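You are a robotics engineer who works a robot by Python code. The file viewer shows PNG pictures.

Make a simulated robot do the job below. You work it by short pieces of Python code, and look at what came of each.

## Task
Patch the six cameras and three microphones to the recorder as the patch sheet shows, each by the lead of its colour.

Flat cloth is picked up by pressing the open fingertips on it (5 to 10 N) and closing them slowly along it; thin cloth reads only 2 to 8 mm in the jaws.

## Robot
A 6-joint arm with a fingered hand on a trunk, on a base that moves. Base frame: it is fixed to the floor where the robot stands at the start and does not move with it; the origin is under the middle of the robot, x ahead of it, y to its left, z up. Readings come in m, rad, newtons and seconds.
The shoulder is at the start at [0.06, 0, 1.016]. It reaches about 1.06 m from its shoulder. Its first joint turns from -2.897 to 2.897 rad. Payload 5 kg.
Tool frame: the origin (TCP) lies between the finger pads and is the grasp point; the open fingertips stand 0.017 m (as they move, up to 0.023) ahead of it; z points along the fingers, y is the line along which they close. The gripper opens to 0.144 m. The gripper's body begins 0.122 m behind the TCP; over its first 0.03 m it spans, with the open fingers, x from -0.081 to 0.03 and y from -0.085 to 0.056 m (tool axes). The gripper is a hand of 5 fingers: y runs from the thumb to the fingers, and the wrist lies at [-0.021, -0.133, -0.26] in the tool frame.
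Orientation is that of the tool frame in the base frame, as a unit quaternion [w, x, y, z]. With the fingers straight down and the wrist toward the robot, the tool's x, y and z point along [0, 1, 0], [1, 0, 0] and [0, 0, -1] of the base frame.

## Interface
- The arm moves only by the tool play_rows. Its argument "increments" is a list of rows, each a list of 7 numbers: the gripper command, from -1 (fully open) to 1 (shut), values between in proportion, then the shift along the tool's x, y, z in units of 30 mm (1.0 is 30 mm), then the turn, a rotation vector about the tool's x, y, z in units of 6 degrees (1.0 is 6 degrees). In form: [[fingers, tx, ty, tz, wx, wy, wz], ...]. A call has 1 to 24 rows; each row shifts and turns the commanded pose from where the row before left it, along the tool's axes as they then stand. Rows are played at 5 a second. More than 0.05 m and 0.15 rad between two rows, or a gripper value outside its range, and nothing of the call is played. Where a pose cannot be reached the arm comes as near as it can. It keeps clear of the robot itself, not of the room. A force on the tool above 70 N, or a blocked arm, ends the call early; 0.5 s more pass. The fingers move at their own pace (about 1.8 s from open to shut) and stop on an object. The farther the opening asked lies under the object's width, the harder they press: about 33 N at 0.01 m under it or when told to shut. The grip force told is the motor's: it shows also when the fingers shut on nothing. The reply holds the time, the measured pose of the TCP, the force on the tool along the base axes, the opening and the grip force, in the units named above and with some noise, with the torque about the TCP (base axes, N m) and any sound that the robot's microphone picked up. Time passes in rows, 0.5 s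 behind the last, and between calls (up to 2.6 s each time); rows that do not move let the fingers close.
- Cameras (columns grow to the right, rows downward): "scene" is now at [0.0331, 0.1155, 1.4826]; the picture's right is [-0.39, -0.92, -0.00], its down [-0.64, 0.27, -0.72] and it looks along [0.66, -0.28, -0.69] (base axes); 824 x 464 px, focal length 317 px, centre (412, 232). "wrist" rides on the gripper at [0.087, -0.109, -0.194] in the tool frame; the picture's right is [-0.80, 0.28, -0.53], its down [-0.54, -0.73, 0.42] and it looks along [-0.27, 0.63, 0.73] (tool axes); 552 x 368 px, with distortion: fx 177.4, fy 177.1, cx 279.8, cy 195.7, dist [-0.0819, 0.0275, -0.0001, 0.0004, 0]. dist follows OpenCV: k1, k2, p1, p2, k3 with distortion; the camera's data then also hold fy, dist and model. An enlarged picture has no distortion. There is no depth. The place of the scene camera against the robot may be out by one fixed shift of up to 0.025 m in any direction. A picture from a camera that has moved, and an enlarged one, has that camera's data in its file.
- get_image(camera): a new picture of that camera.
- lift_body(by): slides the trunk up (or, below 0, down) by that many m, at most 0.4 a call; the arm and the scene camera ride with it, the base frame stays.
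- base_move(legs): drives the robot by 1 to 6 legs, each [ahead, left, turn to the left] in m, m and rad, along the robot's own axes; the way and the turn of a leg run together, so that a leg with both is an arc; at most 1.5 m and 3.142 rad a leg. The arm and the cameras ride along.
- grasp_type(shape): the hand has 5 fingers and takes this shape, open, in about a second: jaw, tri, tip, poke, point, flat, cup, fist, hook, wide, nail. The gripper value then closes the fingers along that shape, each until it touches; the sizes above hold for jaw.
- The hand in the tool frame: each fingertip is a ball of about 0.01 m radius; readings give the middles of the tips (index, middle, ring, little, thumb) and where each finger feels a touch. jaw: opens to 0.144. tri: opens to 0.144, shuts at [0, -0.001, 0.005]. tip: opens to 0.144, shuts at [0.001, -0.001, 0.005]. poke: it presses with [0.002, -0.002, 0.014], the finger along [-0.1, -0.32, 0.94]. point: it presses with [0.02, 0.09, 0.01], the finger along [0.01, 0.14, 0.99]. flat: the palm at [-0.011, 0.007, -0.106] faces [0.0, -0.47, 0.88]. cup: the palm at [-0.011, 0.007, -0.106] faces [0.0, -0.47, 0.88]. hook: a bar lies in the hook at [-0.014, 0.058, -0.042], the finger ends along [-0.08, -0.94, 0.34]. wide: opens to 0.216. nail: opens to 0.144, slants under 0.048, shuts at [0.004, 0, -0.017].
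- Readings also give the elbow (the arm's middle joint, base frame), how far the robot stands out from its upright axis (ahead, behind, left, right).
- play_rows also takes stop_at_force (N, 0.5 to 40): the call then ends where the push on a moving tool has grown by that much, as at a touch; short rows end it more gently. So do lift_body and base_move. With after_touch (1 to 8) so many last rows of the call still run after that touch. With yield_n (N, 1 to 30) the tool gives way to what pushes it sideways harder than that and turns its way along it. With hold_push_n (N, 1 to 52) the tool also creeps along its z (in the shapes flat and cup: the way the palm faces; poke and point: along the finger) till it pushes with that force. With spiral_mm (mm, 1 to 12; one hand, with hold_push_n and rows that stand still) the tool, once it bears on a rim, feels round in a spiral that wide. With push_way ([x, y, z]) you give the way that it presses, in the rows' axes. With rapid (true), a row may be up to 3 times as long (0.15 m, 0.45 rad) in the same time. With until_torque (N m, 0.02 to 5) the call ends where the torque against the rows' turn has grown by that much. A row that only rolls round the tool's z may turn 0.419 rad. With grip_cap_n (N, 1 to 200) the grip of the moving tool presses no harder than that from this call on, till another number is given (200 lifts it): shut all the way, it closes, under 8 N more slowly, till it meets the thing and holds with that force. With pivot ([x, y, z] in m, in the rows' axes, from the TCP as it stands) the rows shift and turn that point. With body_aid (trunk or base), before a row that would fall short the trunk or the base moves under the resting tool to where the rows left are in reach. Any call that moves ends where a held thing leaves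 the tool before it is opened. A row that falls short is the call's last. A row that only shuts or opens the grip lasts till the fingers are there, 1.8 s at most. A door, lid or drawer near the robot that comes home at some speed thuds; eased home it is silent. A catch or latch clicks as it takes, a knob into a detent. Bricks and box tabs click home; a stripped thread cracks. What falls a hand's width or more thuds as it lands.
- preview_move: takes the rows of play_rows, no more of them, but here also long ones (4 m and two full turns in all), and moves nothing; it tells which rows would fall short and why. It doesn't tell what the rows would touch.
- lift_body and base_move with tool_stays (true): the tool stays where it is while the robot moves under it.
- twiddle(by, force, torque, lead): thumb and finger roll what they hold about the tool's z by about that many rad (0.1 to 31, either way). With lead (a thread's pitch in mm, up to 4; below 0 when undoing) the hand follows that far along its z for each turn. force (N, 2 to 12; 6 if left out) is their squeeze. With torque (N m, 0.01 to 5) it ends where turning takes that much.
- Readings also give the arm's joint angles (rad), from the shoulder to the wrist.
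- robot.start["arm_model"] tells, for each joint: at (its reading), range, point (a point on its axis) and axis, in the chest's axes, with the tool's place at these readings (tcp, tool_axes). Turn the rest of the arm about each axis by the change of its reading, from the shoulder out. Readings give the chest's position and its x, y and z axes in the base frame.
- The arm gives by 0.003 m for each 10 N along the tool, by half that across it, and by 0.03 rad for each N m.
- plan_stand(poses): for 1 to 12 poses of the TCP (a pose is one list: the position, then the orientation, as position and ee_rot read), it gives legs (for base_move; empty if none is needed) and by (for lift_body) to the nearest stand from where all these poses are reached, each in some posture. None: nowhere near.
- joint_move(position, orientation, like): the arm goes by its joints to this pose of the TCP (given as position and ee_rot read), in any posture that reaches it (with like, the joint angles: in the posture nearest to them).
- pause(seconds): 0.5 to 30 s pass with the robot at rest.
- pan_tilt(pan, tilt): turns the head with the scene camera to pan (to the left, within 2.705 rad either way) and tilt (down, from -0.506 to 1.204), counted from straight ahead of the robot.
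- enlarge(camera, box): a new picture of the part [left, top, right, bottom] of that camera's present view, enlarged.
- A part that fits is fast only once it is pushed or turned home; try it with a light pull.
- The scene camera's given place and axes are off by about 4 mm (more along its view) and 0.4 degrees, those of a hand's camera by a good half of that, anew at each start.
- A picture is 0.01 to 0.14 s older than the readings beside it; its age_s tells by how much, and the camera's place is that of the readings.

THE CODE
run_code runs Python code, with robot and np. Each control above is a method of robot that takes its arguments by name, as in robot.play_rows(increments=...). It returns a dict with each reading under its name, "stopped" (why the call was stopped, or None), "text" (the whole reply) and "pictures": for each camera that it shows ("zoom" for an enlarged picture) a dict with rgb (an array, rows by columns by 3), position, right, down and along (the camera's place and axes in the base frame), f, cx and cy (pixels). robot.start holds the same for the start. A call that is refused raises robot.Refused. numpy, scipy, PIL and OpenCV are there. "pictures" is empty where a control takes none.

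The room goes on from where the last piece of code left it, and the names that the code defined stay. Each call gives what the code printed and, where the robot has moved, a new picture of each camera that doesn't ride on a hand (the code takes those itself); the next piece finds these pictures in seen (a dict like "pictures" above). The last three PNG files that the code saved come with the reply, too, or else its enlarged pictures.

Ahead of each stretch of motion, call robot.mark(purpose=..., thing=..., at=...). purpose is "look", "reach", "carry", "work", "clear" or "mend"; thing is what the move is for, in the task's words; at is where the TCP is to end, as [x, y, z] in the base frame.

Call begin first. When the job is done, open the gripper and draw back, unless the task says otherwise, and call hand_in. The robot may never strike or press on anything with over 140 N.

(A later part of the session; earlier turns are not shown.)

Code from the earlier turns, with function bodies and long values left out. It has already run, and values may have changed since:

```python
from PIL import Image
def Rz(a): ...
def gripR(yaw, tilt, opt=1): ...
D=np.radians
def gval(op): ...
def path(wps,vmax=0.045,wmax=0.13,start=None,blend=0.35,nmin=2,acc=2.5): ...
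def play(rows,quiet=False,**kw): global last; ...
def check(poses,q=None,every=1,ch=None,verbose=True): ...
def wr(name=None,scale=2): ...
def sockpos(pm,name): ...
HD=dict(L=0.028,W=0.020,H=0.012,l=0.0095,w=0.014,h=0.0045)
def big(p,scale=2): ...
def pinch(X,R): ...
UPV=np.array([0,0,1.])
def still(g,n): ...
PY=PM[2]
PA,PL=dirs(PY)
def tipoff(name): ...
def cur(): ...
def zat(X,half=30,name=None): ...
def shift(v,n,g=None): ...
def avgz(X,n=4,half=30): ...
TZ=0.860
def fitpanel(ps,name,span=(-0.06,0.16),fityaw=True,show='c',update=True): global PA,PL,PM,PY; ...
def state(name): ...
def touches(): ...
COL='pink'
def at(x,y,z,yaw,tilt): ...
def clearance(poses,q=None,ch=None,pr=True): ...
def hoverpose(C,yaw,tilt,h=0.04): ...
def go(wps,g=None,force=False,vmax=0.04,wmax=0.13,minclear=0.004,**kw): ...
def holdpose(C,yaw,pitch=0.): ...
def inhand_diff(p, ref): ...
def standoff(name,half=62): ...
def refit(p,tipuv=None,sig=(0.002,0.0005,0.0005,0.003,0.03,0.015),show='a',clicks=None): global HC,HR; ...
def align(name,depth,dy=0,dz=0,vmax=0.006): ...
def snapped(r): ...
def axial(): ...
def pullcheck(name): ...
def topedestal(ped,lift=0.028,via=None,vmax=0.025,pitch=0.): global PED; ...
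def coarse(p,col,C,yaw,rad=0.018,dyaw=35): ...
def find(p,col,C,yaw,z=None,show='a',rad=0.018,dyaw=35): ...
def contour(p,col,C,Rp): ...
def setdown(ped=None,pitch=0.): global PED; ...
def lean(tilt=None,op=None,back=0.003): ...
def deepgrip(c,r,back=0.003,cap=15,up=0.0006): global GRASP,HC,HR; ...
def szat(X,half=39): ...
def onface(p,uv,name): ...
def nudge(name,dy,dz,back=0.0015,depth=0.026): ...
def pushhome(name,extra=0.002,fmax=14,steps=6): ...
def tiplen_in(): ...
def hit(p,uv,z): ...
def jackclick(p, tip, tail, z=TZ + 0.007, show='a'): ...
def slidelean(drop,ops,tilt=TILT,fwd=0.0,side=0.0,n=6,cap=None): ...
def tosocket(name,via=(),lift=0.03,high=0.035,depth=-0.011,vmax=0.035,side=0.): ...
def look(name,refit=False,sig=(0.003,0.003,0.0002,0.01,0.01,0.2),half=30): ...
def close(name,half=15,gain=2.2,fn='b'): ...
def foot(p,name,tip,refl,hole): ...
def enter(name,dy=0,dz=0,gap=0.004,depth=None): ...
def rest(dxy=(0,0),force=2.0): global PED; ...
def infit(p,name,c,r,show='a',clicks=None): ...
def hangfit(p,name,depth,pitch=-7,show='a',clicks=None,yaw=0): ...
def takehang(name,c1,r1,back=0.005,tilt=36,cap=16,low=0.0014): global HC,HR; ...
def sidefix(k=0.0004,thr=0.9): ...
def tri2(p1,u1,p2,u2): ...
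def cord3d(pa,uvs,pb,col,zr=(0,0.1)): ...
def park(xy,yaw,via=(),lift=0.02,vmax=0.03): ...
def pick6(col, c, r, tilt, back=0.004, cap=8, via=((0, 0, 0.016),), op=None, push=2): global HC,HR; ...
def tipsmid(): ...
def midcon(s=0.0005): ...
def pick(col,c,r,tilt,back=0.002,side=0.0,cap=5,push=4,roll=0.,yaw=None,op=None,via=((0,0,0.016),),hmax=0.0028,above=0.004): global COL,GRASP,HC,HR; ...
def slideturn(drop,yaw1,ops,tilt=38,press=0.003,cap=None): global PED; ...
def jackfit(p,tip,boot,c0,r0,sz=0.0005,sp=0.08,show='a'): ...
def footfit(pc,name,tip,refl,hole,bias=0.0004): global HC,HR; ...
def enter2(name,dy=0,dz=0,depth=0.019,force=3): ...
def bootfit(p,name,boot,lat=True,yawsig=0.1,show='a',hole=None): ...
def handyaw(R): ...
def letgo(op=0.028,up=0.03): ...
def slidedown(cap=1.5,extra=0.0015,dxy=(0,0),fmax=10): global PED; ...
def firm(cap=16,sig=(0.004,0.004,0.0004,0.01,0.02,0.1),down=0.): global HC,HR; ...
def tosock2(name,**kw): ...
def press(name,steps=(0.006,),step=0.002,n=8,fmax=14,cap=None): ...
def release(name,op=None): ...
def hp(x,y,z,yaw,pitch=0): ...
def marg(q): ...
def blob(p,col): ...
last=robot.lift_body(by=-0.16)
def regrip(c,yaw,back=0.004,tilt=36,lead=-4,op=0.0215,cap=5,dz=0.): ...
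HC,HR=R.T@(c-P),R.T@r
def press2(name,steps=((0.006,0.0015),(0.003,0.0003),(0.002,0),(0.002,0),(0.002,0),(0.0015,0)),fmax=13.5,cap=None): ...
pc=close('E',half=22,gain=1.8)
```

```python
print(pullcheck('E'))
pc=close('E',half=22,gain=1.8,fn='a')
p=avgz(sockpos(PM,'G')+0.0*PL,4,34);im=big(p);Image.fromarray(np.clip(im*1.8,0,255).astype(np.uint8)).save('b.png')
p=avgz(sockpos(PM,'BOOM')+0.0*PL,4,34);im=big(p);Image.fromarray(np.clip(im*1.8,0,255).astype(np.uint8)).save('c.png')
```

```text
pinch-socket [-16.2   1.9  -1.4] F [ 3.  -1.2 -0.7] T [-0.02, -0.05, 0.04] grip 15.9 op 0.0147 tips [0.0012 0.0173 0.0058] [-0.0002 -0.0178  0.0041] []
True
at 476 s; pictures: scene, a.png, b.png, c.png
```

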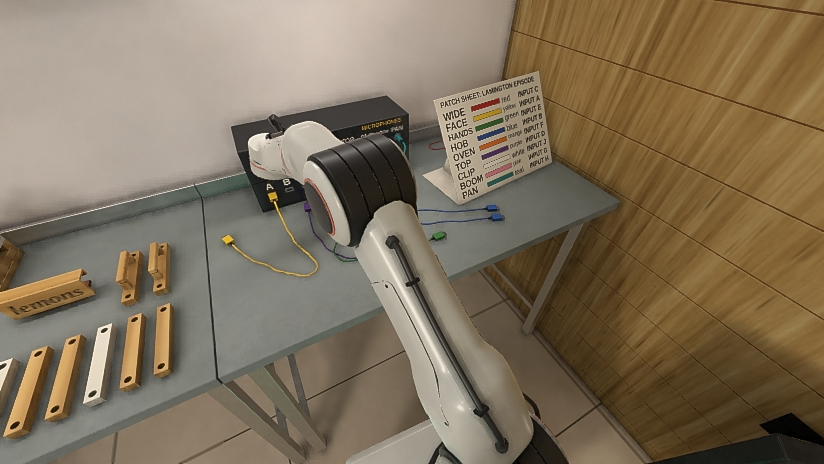

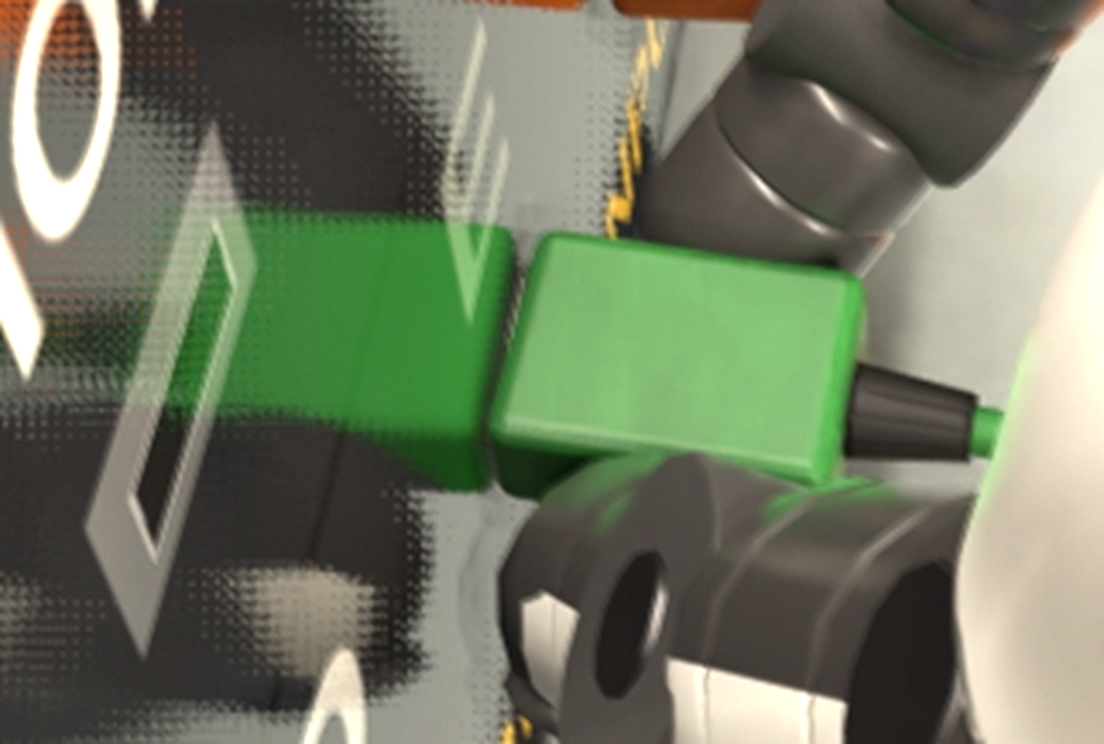

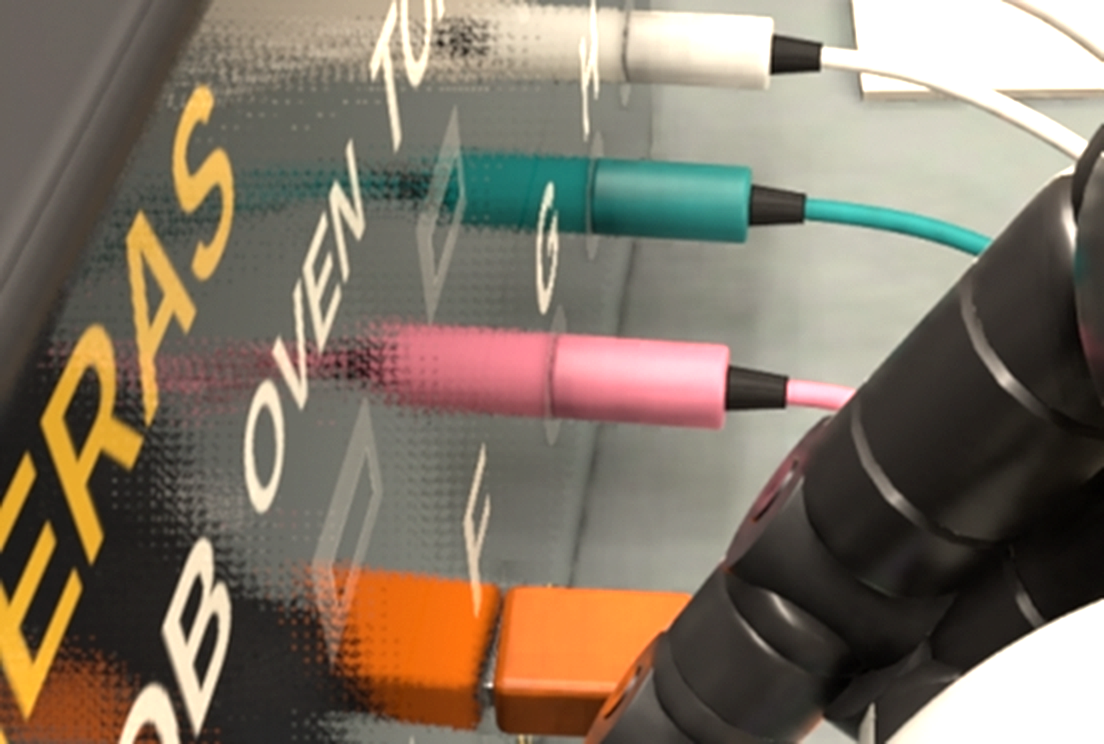

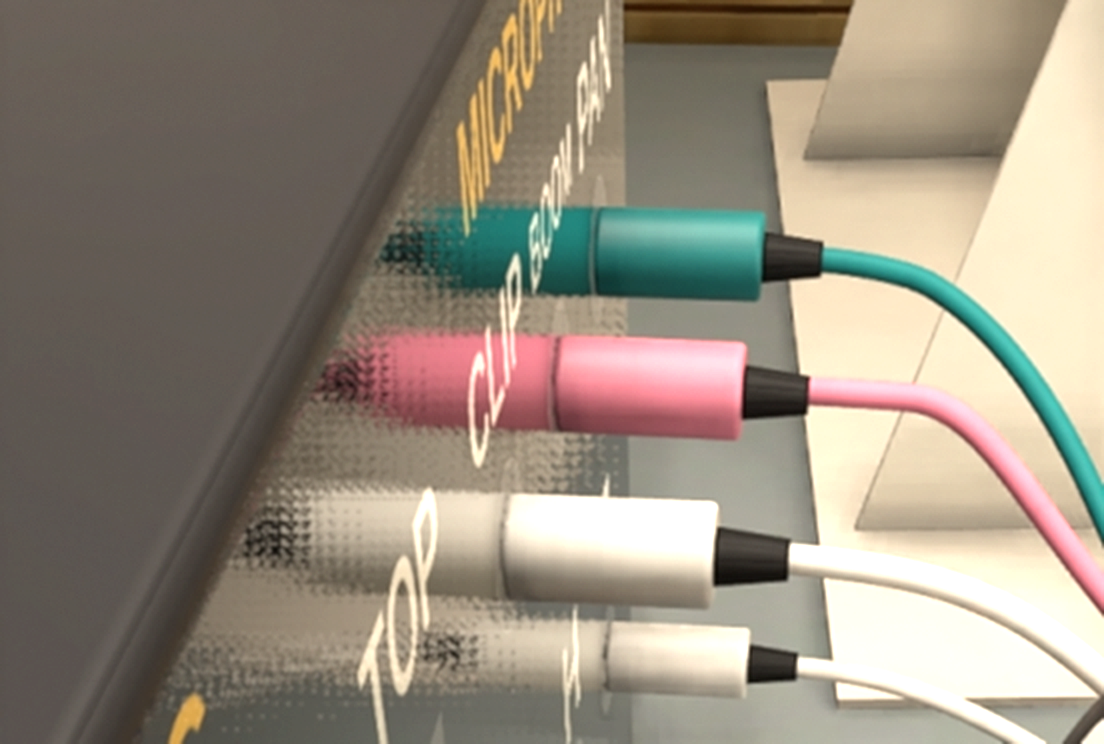

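```python
def seatpose(name,gap=0.001,back=0.004,lead=-5,tilt=36,dy=0.):
    return pinch(sockpos(PM,name)-PA*(HD['L']/2+gap+back)+PL*dy-UPV*0.0005,gripR(PY+D(lead),D(tilt)))
def repress(name,col,w,dy=0.,gap=0.001):
    global COL,HC,HR
    tg=seatpose(name,gap,dy=dy);COL=col
    robot.mark(purpose='work',thing=col+' plug in '+name+', pressed fully home',at=list(map(float,tg[0])))
    r_=go([w,(tg[0]-tg[1][:,2]*0.032+UPV*0.004,tg[1]),(tg[0]-tg[1][:,2]*0.012,tg[1]),tg],g=gval(0.026),vmax=0.018,quiet=True,minclear=0.002);state(name)
    P,R=cur();e=tg[0]-P;e=e-PA*(e@PA)*(abs(e@PA)<0.002)
    play((shift(e,1) if np.linalg.norm(e)>0.0013 else [])+still(1,2),grip_cap_n=16,quiet=True);state(name)
    P,R=cur();HC=R.T@(sockpos(PM,name)-PA*(HD['L']/2+gap)-P);HR=R.T@Rz(PY)
    return close(name,half=22,gain=1.8,fn='a')
w=release('E',op=0.026)
pc=repress('F','orange',w)
```

```text
ikerr 0.0000 maxdj 0.06 q [-0.16  0.66  0.    1.4  -1.31  1.04  2.27] j2min 0.58 {'panel': (0.006, 'ttip', 8)}
pinch-socket [-20.3   0.4   0.1] F [ 0.1 -1.7  0.1] T [-0.03, 0.03, 0.03] grip 0.1 op 0.0251 tips [0.0003 0.0228 0.0061] [ 0.0003 -0.023   0.0041] []
pinch-socket [-20.2   0.6  -0.1] F [-0.7 -0.9 -0.3] T [-0.02, -0.02, -0.03] grip 15.8 op 0.0138 tips [0.0008 0.017  0.0055] [ 0.0001 -0.0179  0.004 ] []
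at 481 s; pictures: scene, a.png
```

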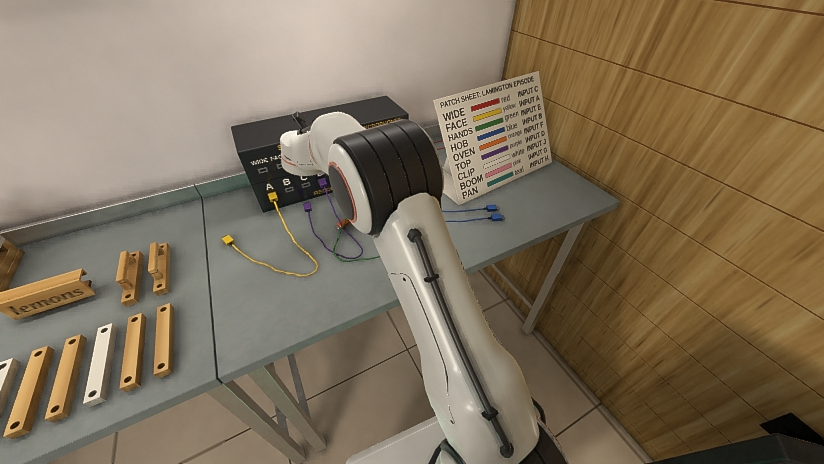

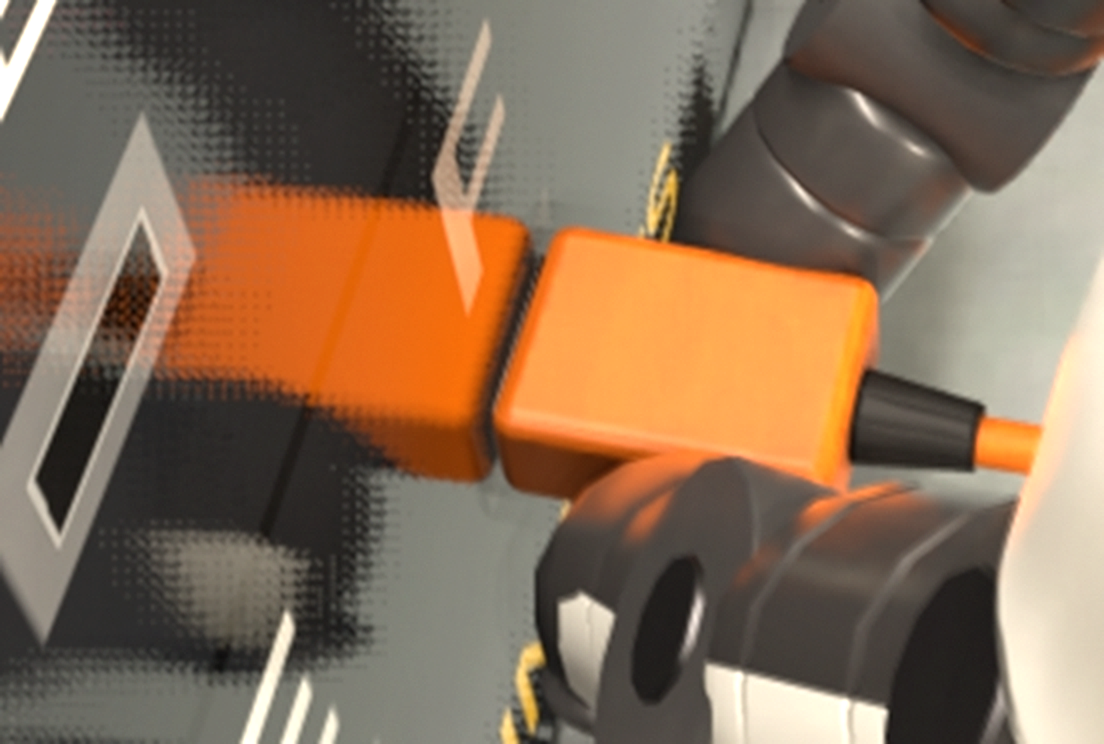

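```python
r_=play(shift(PA*0.0068+PL*0.0008,2),quiet=True);state('F');pc=close('F',half=22,gain=1.8,fn='b')
r_=play(shift(-PA*(max(0,-axial())/1900),2),quiet=True);state('F')
w=release('F',op=0.026)
pc=repress('D','purple',w,dy=0.001)
```

```text
pinch-socket [-16.    0.7  -0.8] F [-13.7  -2.4   1.3] T [-0.04, 0.04, -0.08] grip 16.2 op 0.0138 tips [0.0008 0.017  0.0055] [-0.0024 -0.018   0.0027] []
pinch-socket [-18.2   0.2   0.7] F [ 0.6 -3.8  0.5] T [-0.06, -0.02, 0.03] grip 16.0 op 0.0131 tips [0.0008 0.017  0.0055] [-0.0001 -0.0177  0.0039] []
ikerr 0.0000 maxdj 0.03 q [-0.31  0.7   0.    1.33 -1.33  1.2   2.29] j2min 0.57 {'panel': (0.007, 'ttip', 11)}
pinch-socket [-18.6   1.9  -0.2] F [ 0.3 -0.1 -0.3] T [-0.03, -0.01, 0.02] grip 0.1 op 0.0256 tips [0.0009 0.0226 0.0059] [ 0.     -0.0246  0.004 ] []
pinch-socket [-16.2   1.5  -0.2] F [-0.2 -2.1 -0.1] T [0.04, 0.03, 0.0] grip 16.2 op 0.0144 tips [0.0016 0.0161 0.0064] [-0.0001 -0.0184  0.0044] []
at 488 s; pictures: scene, b.png, a.png
```

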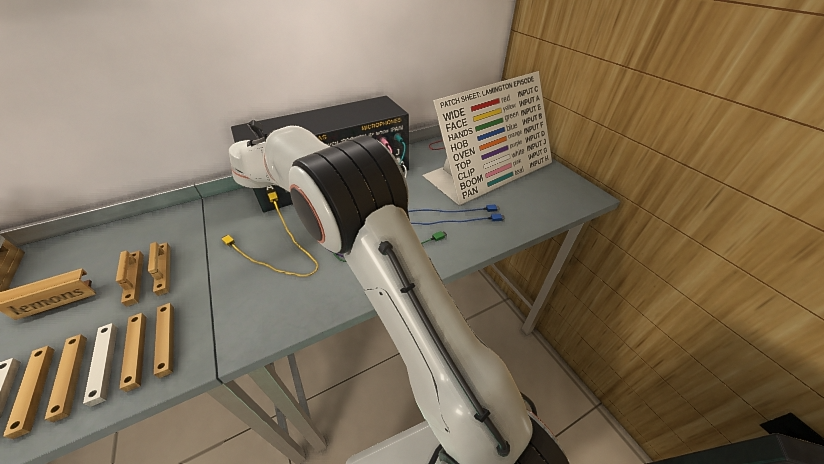

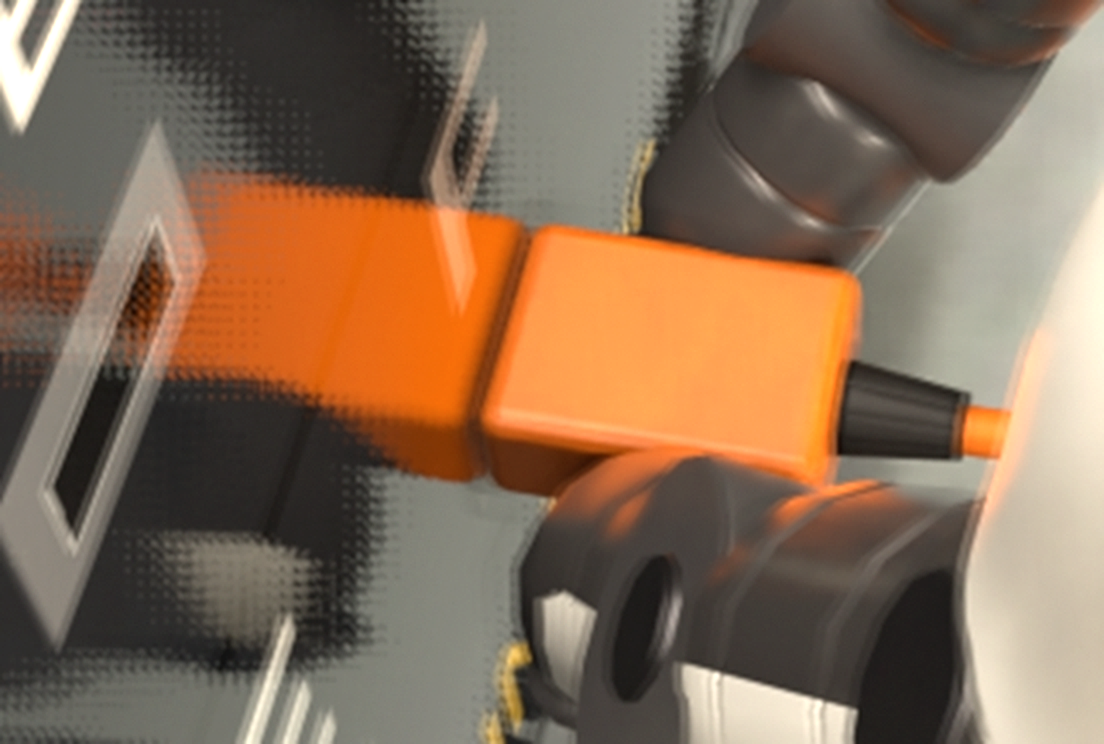

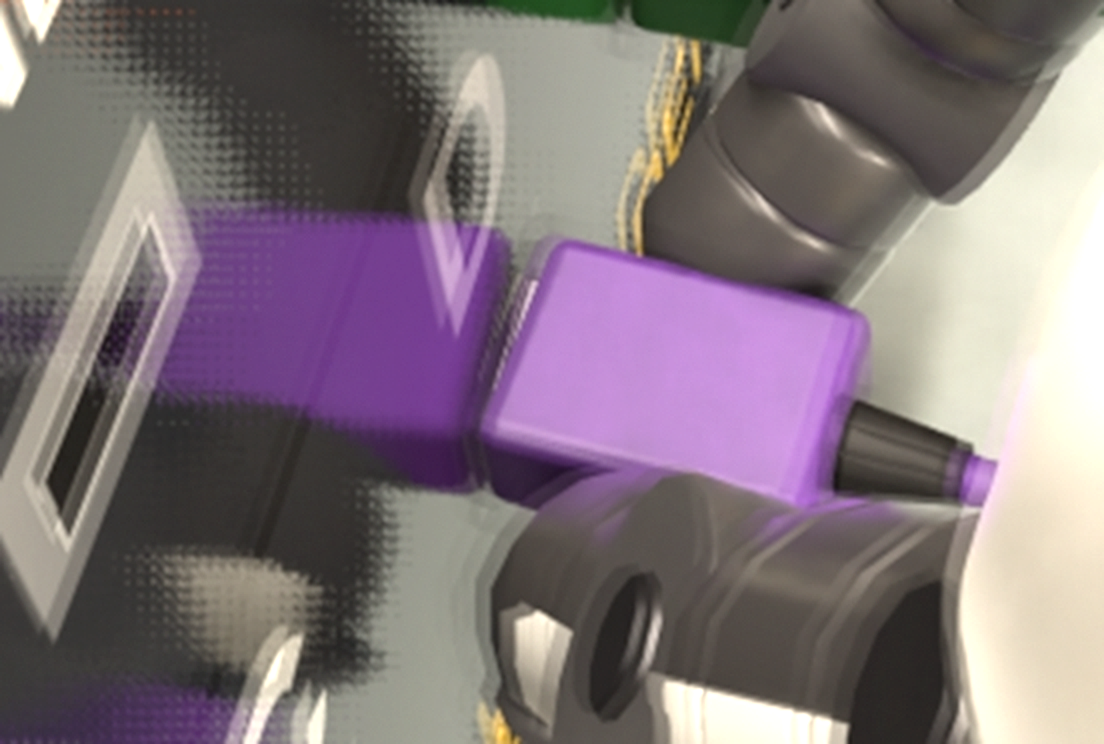

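```python
r_=play(shift(PA*0.0066-PL*0.0006,2),quiet=True);state('D');pc=close('D',half=22,gain=1.8,fn='b')
r_=play(shift(-PA*(max(0,-axial())/1900),2),quiet=True);state('D')
w=release('D',op=0.026)
wr('a')
p=avgz(sockpos(PM,'A')-0.012*PA,3,34);im=big(p);Image.fromarray(np.clip(im*1.5,0,255).astype(np.uint8)).save('c.png')
```

```text
pinch-socket [-14.4  -0.   -0.8] F [-11.7  -3.4   0.6] T [-0.04, 0.06, -0.03] grip 16.0 op 0.0143 tips [0.0008 0.0168 0.0066] [-0.0014 -0.0183  0.003 ] []
pinch-socket [-16.2  -0.1  -2.2] F [ 1.  -4.3  0.5] T [-0.08, -0.04, -0.01] grip 15.9 op 0.015 tips [0.0008 0.0168 0.0066] [ 0.0002 -0.0172  0.0037] []
at 491 s; pictures: scene, b.png, a.png, c.png
```

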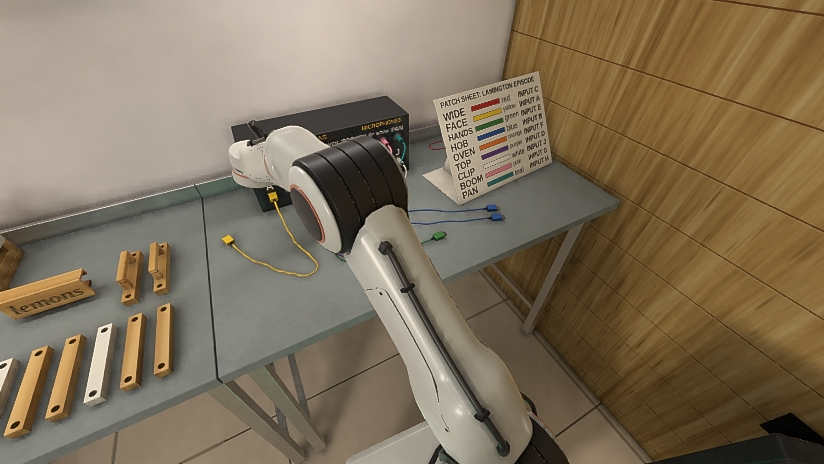

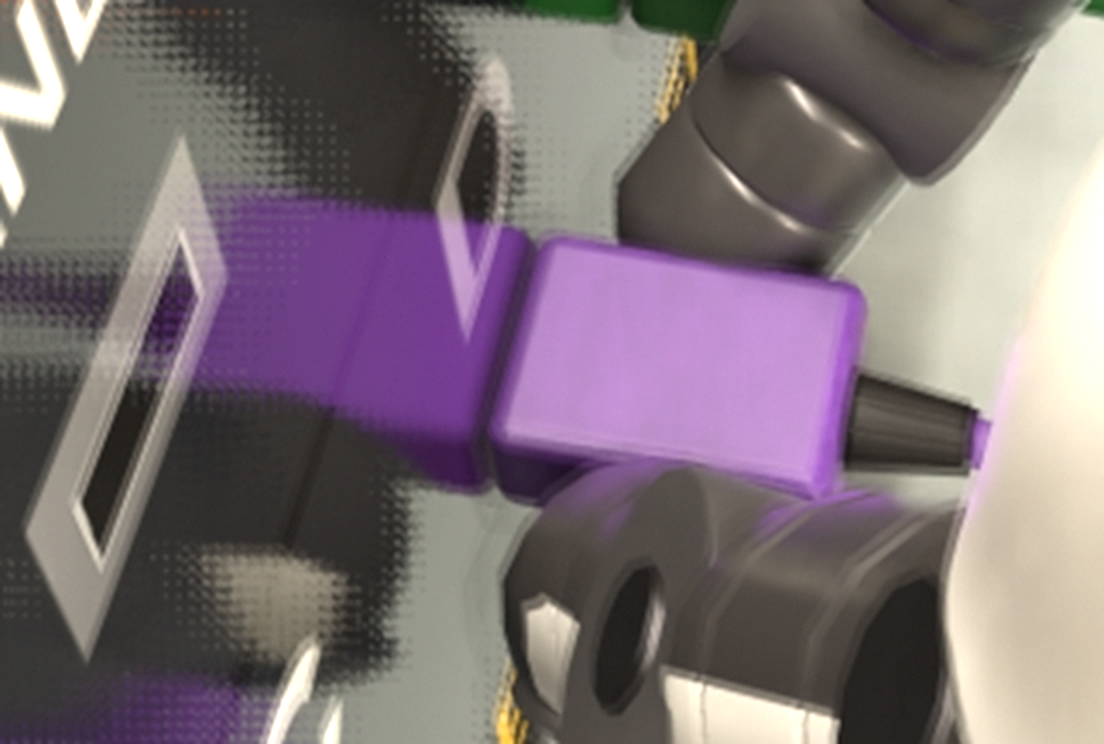

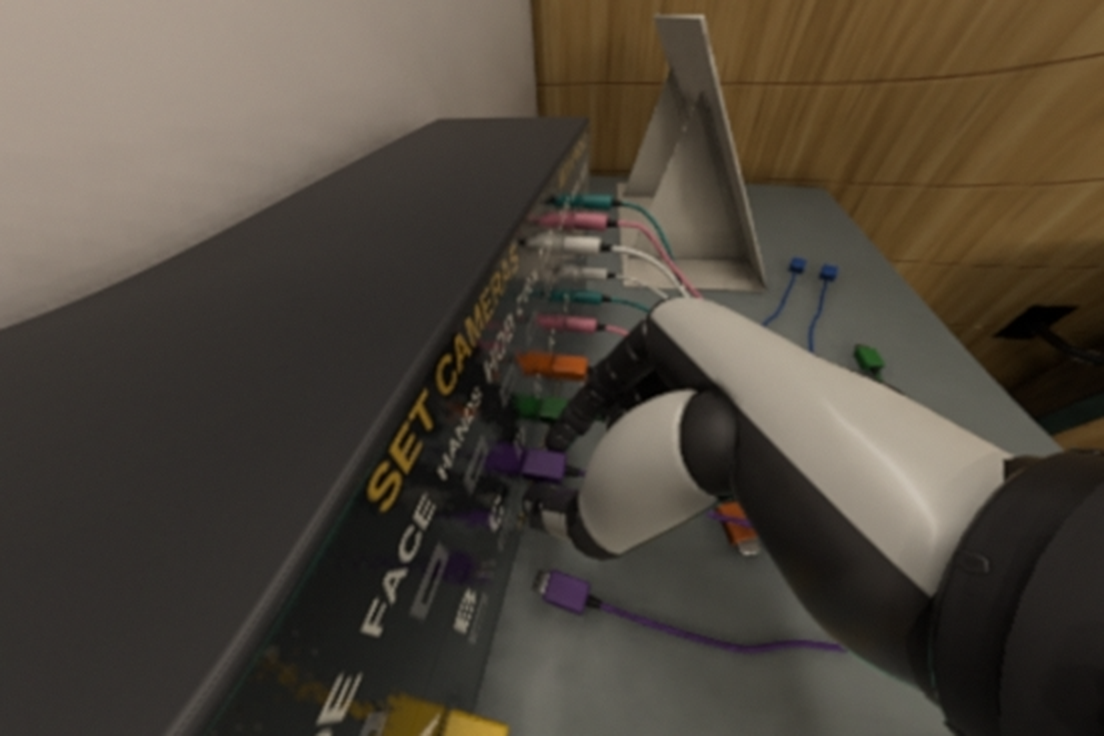

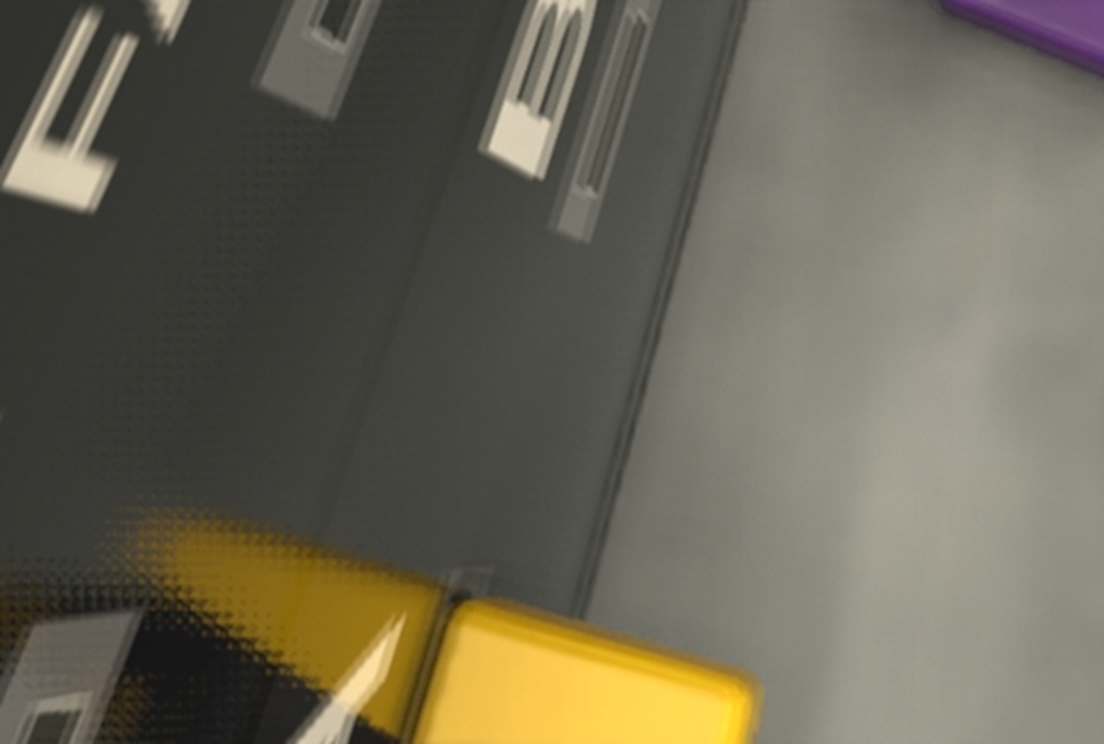

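```python
o2=np.array([0.708,0.046,0.866]);yo=D(103)
p=zat(o2,40);Image.fromarray(big(p)).save('a.png')
hv=hoverpose(o2,yo,D(18),0.045)
wps=[w,at(0.775,0.075,0.985,15,24),at(0.735,0.06,0.985,45,10),at(0.705,0.03,0.965,85,10),hv]
ps_=path(wps,vmax=0.03,wmax=0.09);print(len(ps_));b,e,q=clearance(ps_);check(ps_,every=3)
clearance([pinch(np.r_[o2[:2],TZ+0.013],gripR(yo,D(18)))],q=q)
```

```text
25
ikerr 0.0000 maxdj 0.25 q [ 0.2   0.38  0.    1.72  0.61  0.81 -1.09] j2min 0.22 {'panel': (0.012, 'ttip', 0)}
0 [0.838 0.068 0.93 ] [-0.32  0.67  0.    1.35 -1.33  1.21  2.28] e0.0000 dj0.03 elb [0.3  0.08 1.27] wr [0.67 0.2  1.13]
3 [0.799 0.071 0.968] [-0.31  0.51  0.    1.46 -1.23  1.19  2.05] e0.0000 dj0.11 elb [0.26 0.07 1.31] wr [0.63 0.19 1.18]
6 [0.768 0.072 0.985] [-0.28  0.41  0.    1.53 -1.1   1.12  1.72] e0.0000 dj0.10 elb [0.23 0.05 1.33] wr [0.61 0.16 1.22]
9 [0.75  0.066 0.985] [-0.23  0.34  0.    1.59 -0.99  1.    1.42] e0.0000 dj0.11 elb [0.21 0.04 1.34] wr [0.6  0.13 1.23]
12 [0.734 0.057 0.983] [-0.17  0.29  0.    1.66 -0.83  0.86  1.1 ] e0.0000 dj0.11 elb [0.2  0.03 1.35] wr [0.59 0.1  1.23]
15 [0.721 0.046 0.976] [-0.09  0.23  0.    1.74 -0.55  0.65  0.71] e0.0000 dj0.15 elb [0.18 0.01 1.35] wr [0.57 0.05 1.23]
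18 [0.71  0.035 0.968] [ 0.01  0.22  0.    1.78 -0.09  0.56  0.08] e0.0000 dj0.23 elb [0.18 0.   1.35] wr [ 0.57 -0.    1.22]
21 [0.703 0.028 0.946] [ 0.12  0.28  0.    1.77  0.41  0.64 -0.67] e0.0000 dj0.24 elb [ 0.2  -0.01  1.35] wr [ 0.58 -0.06  1.19]
24 [0.7   0.024 0.922] [ 0.2   0.38  0.    1.72  0.61  0.81 -1.09] e0.0000 dj0.06 elb [ 0.23 -0.03  1.33] wr [ 0.59 -0.1   1.16]
ikerr 0.0000 maxdj 0.00 q [ 0.16  0.45  0.    1.73  0.72  0.72 -1.13] j2min 0.45 {'table': (0.021, 'iDIP', 0)}
at 491 s; pictures: a.png
```

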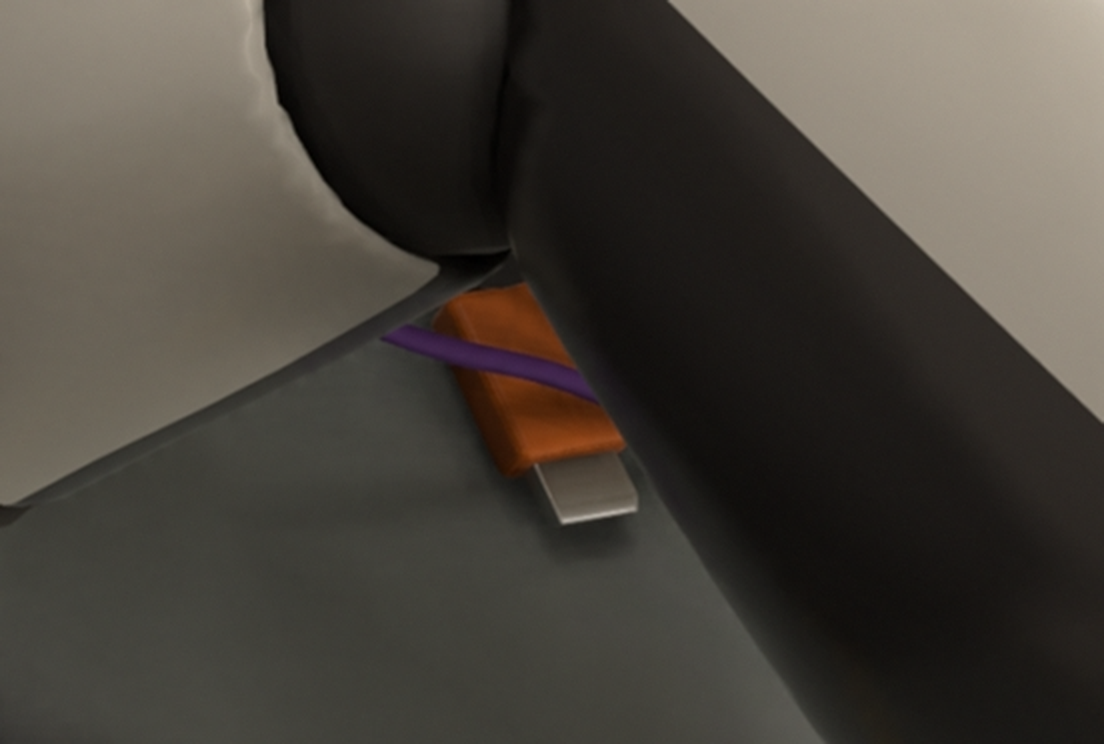

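```python
robot.mark(purpose='reach',thing='orange plug on the table',at=list(map(float,hv[0])))
r=go(wps,g=gval(0.026),vmax=0.033,wmax=0.10)
p=zat(o2,45);o2f=find(p,'orange',o2,yo,show='a',rad=0.015,dyaw=25);pw=p
ps2=szat(o2,30);Image.fromarray(big(ps2)).save('b.png');wr('c')
```

```text
ikerr 0.0000 maxdj 0.28 q [ 0.2   0.38  0.    1.72  0.61  0.81 -1.09] j2min 0.22 {'panel': (0.013, 'ttip', 0)}
t 496.5 | position [0.7017, 0.0234, 0.9211] | ee_rot [-0.12, 0.616, 0.772, 0.099] | ft_force [-0.6, -0.7, -0.1] | ft_torque [0.02, -0.06, -0.04] | opening 0.0283 | finger_force 0.1 | joint angles [0.194, 0.375, 0.0, 1.716, 0.62, 0.803, -1.082]
   > joints allow a turn about the tool's z of: [2.443, -1.571]
   tips [-0.0001, 0.0241, 0.0057] [-0.0002, -0.0243, 0.0034] stopped: None
   coarse score 0.41 moved mm [0.  4.2 0. ]
orange centre [0.7083 0.0505 0.866 ] yaw,pitch(down+),roll [114.8  -0.    0. ] n [310] rms mm [0.21] moved mm [ 0.2 -0.3  0. ]
at 496 s; pictures: scene, a.png, b.png, c.png
```

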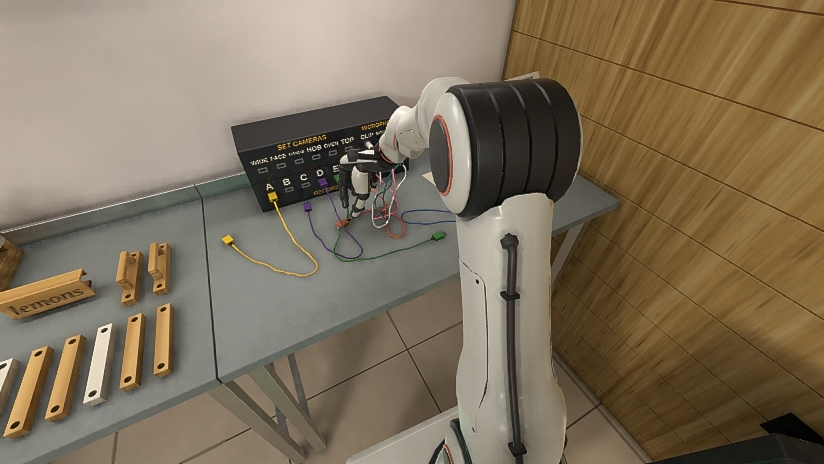

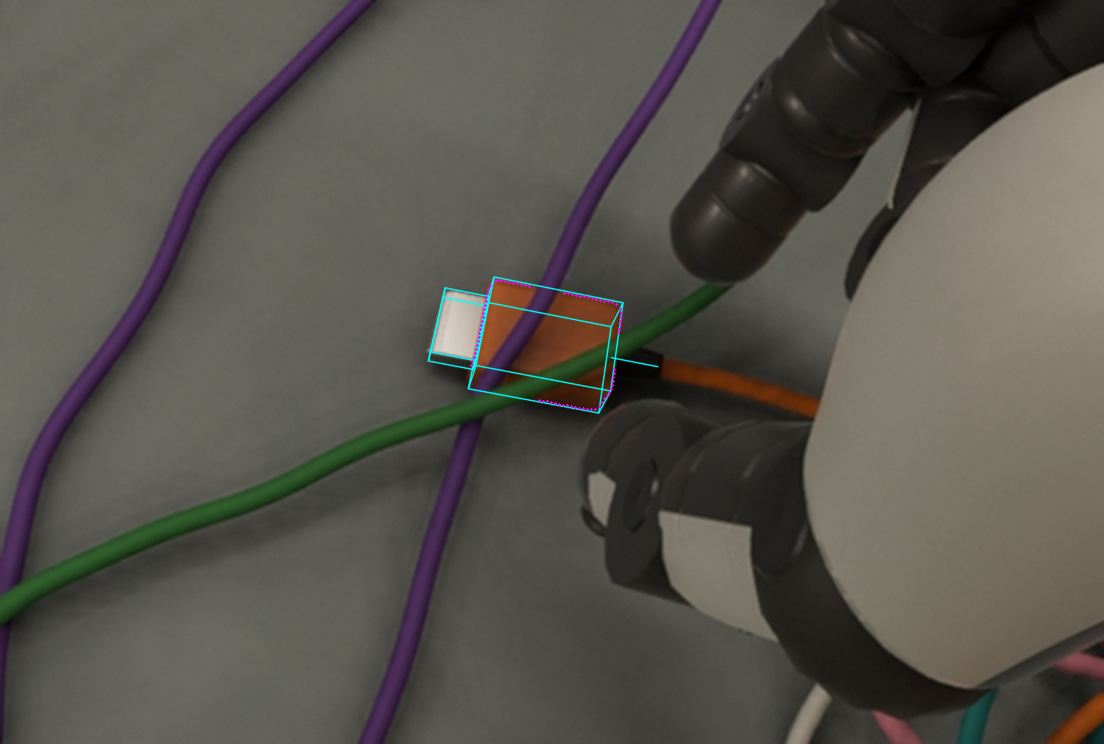

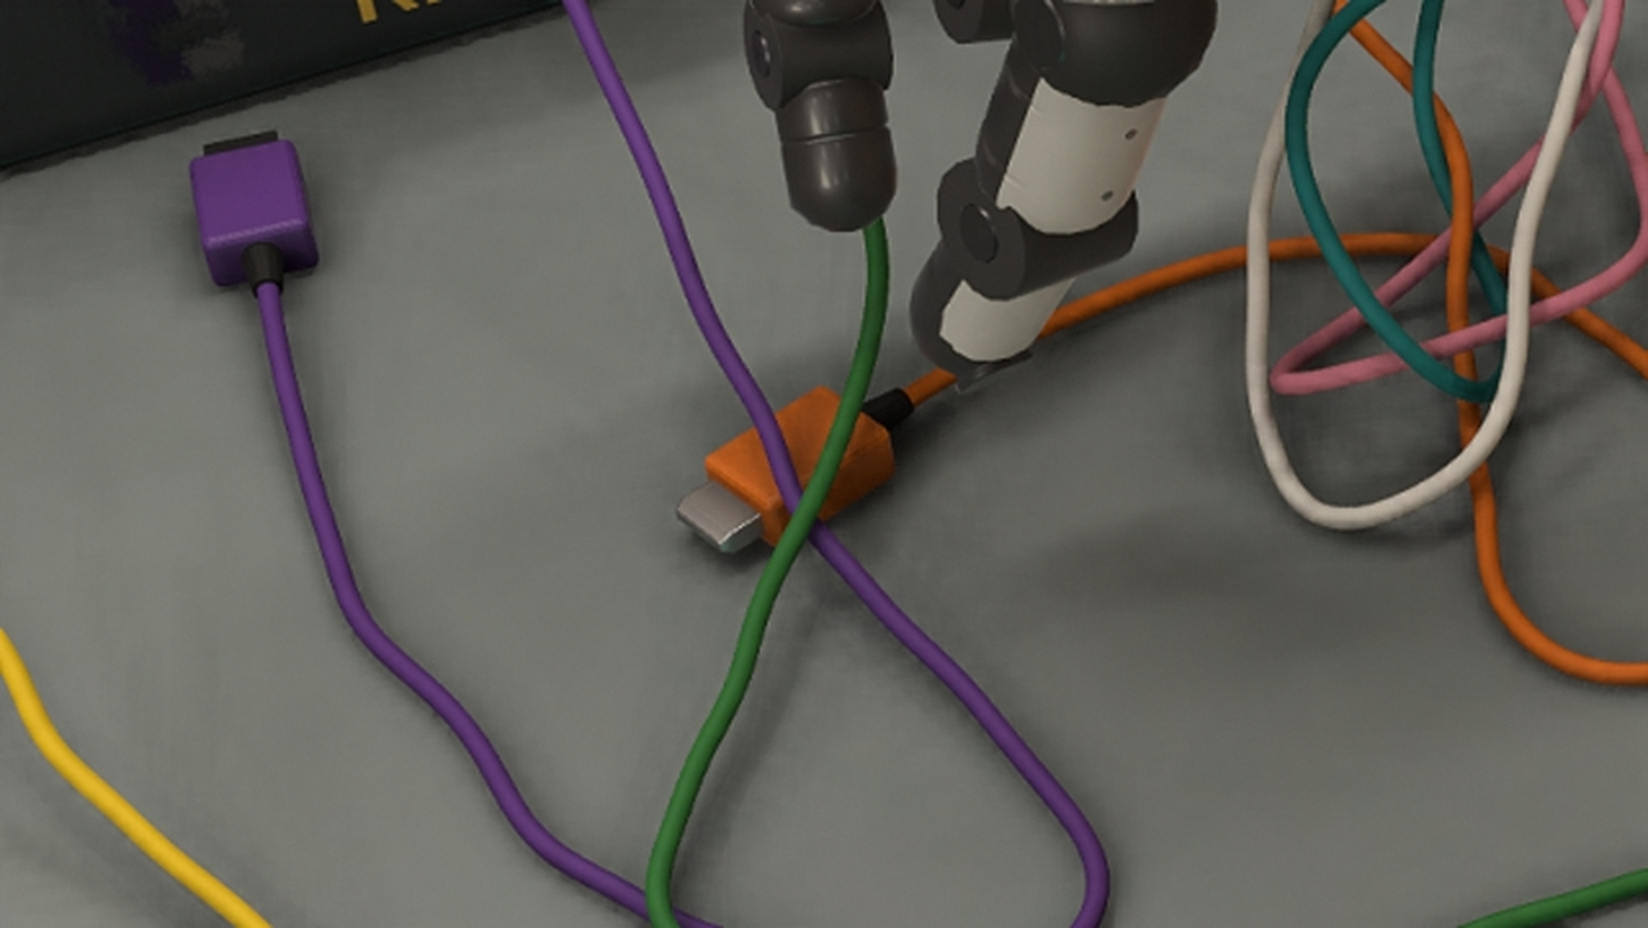

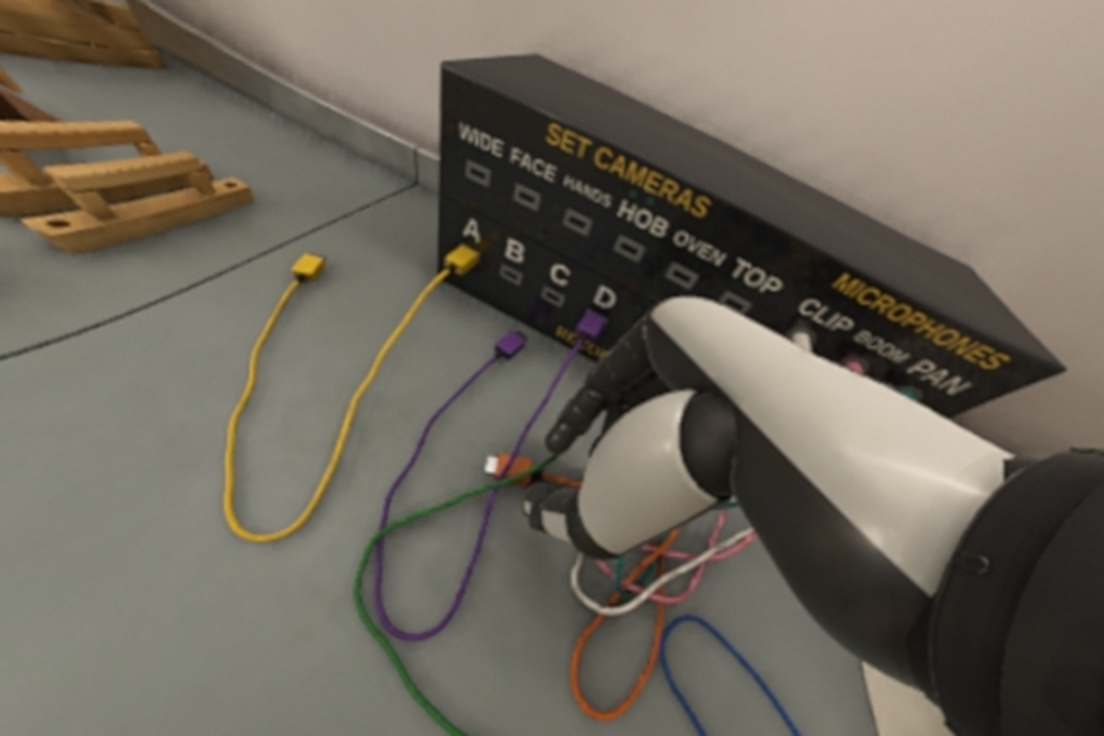

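```python
print('green');gc=cord3d(pw,[(715,292),(660,325),(600,357),(540,385),(470,410),(400,432)],ps2,'green',zr=(0,0.05))
print('purple');pc_=cord3d(pw,[(660,85),(600,180),(560,265),(520,340),(465,440)],ps2,'purple',zr=(0,0.05))
print('orange');oc=cord3d(pw,[(700,372),(760,388),(810,405)],ps2,'orange',zr=(0,0.05))
for uv in [(875,225),(880,280),(1250,260),(1260,420),(1340,518)]:
    print(uv,[hit(ps2,uv,z).round(3) for z in (0.865,0.885,0.905)])
touches()
```

```text
green
(715, 292) [0.7294 0.0276 0.8848]
(660, 325) [0.7164 0.033  0.885 ]
(600, 357) [0.7045 0.0391 0.8835]
(540, 385) [0.6943 0.0455 0.8808]
(470, 410) [0.6845 0.0538 0.8763]
(400, 432) [0.6747 0.0621 0.8732]
purple
(660, 85) [0.7541 0.06   0.8995]
(600, 180) [0.7333 0.0591 0.8897]
(560, 265) [0.7167 0.0561 0.882 ]
(520, 340) [0.7017 0.0543 0.8758]
(465, 440) [0.6805 0.0515 0.873 ]
orange
(700, 372) [0.7228 0.0214 0.8652]
(760, 388) None
(810, 405) [ 0.7321 -0.0018  0.8625]
(875, 225) [array([0.771, 0.02 , 0.865]), array([0.746, 0.024, 0.885]), array([0.722, 0.027, 0.905])]
(880, 280) [array([0.755, 0.024, 0.865]), array([0.731, 0.027, 0.885]), array([0.707, 0.03 , 0.905])]
(1250, 260) [array([ 0.733, -0.042,  0.865]), array([ 0.71 , -0.037,  0.885]), array([ 0.687, -0.031,  0.905])]
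(1260, 420) [array([ 0.69 , -0.03 ,  0.865]), array([ 0.668, -0.025,  0.885]), array([ 0.647, -0.02 ,  0.905])]
(1340, 518) [array([ 0.66 , -0.036,  0.865]), array([ 0.639, -0.03 ,  0.885]), array([ 0.618, -0.025,  0.905])]
   tips [[0.724, 0.0306, 0.9156], [0.677, 0.0191, 0.9175]] touch []
at 496 s; pictures: none, as the robot has not moved
```

```python
pick('orange',o2f[0],o2f[1],D(18),back=0.005,cap=6,op=0.027,yaw=D(109),via=((-0.045,0.012,0.03),(-0.045,0.011,0.009),(-0.017,0.0,0.0045)))
ps2=szat(o2,30);Image.fromarray(big(ps2)).save('b.png')
```

```text
ikerr 0.0000 maxdj 0.06 q [ 0.17  0.49  0.    1.66  0.67  0.83 -1.22] j2min 0.41 {'table': (0.025, 'iDIP', 7)}
   tips [[0.7337, 0.0517, 0.8725], [0.6887, 0.036, 0.873]] touch [(4, [0.6861, 0.0317, 0.8592])]
   pinch height 0.0136 xy error [-0.1 -1.6]
   tips [[0.7275, 0.0508, 0.8725], [0.6938, 0.0389, 0.8745]] touch [(0, [0.7215, 0.0475, 0.8716]), (4, [0.6996, 0.0397, 0.8691])]
   grip 5.3 [0.001, 0.018, 0.0058] [0.0012, -0.0178, 0.004]
orange centre [0.7088 0.0499 0.8666] yaw,pitch(down+),roll [114.2  -0.8   0.2] n [489] rms mm [0.24] moved mm [-0.8 -0.2  0.5]
   tips mid in plug [-4.7  0.1  6.6]
at 502 s; pictures: scene, a.png, b.png
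```

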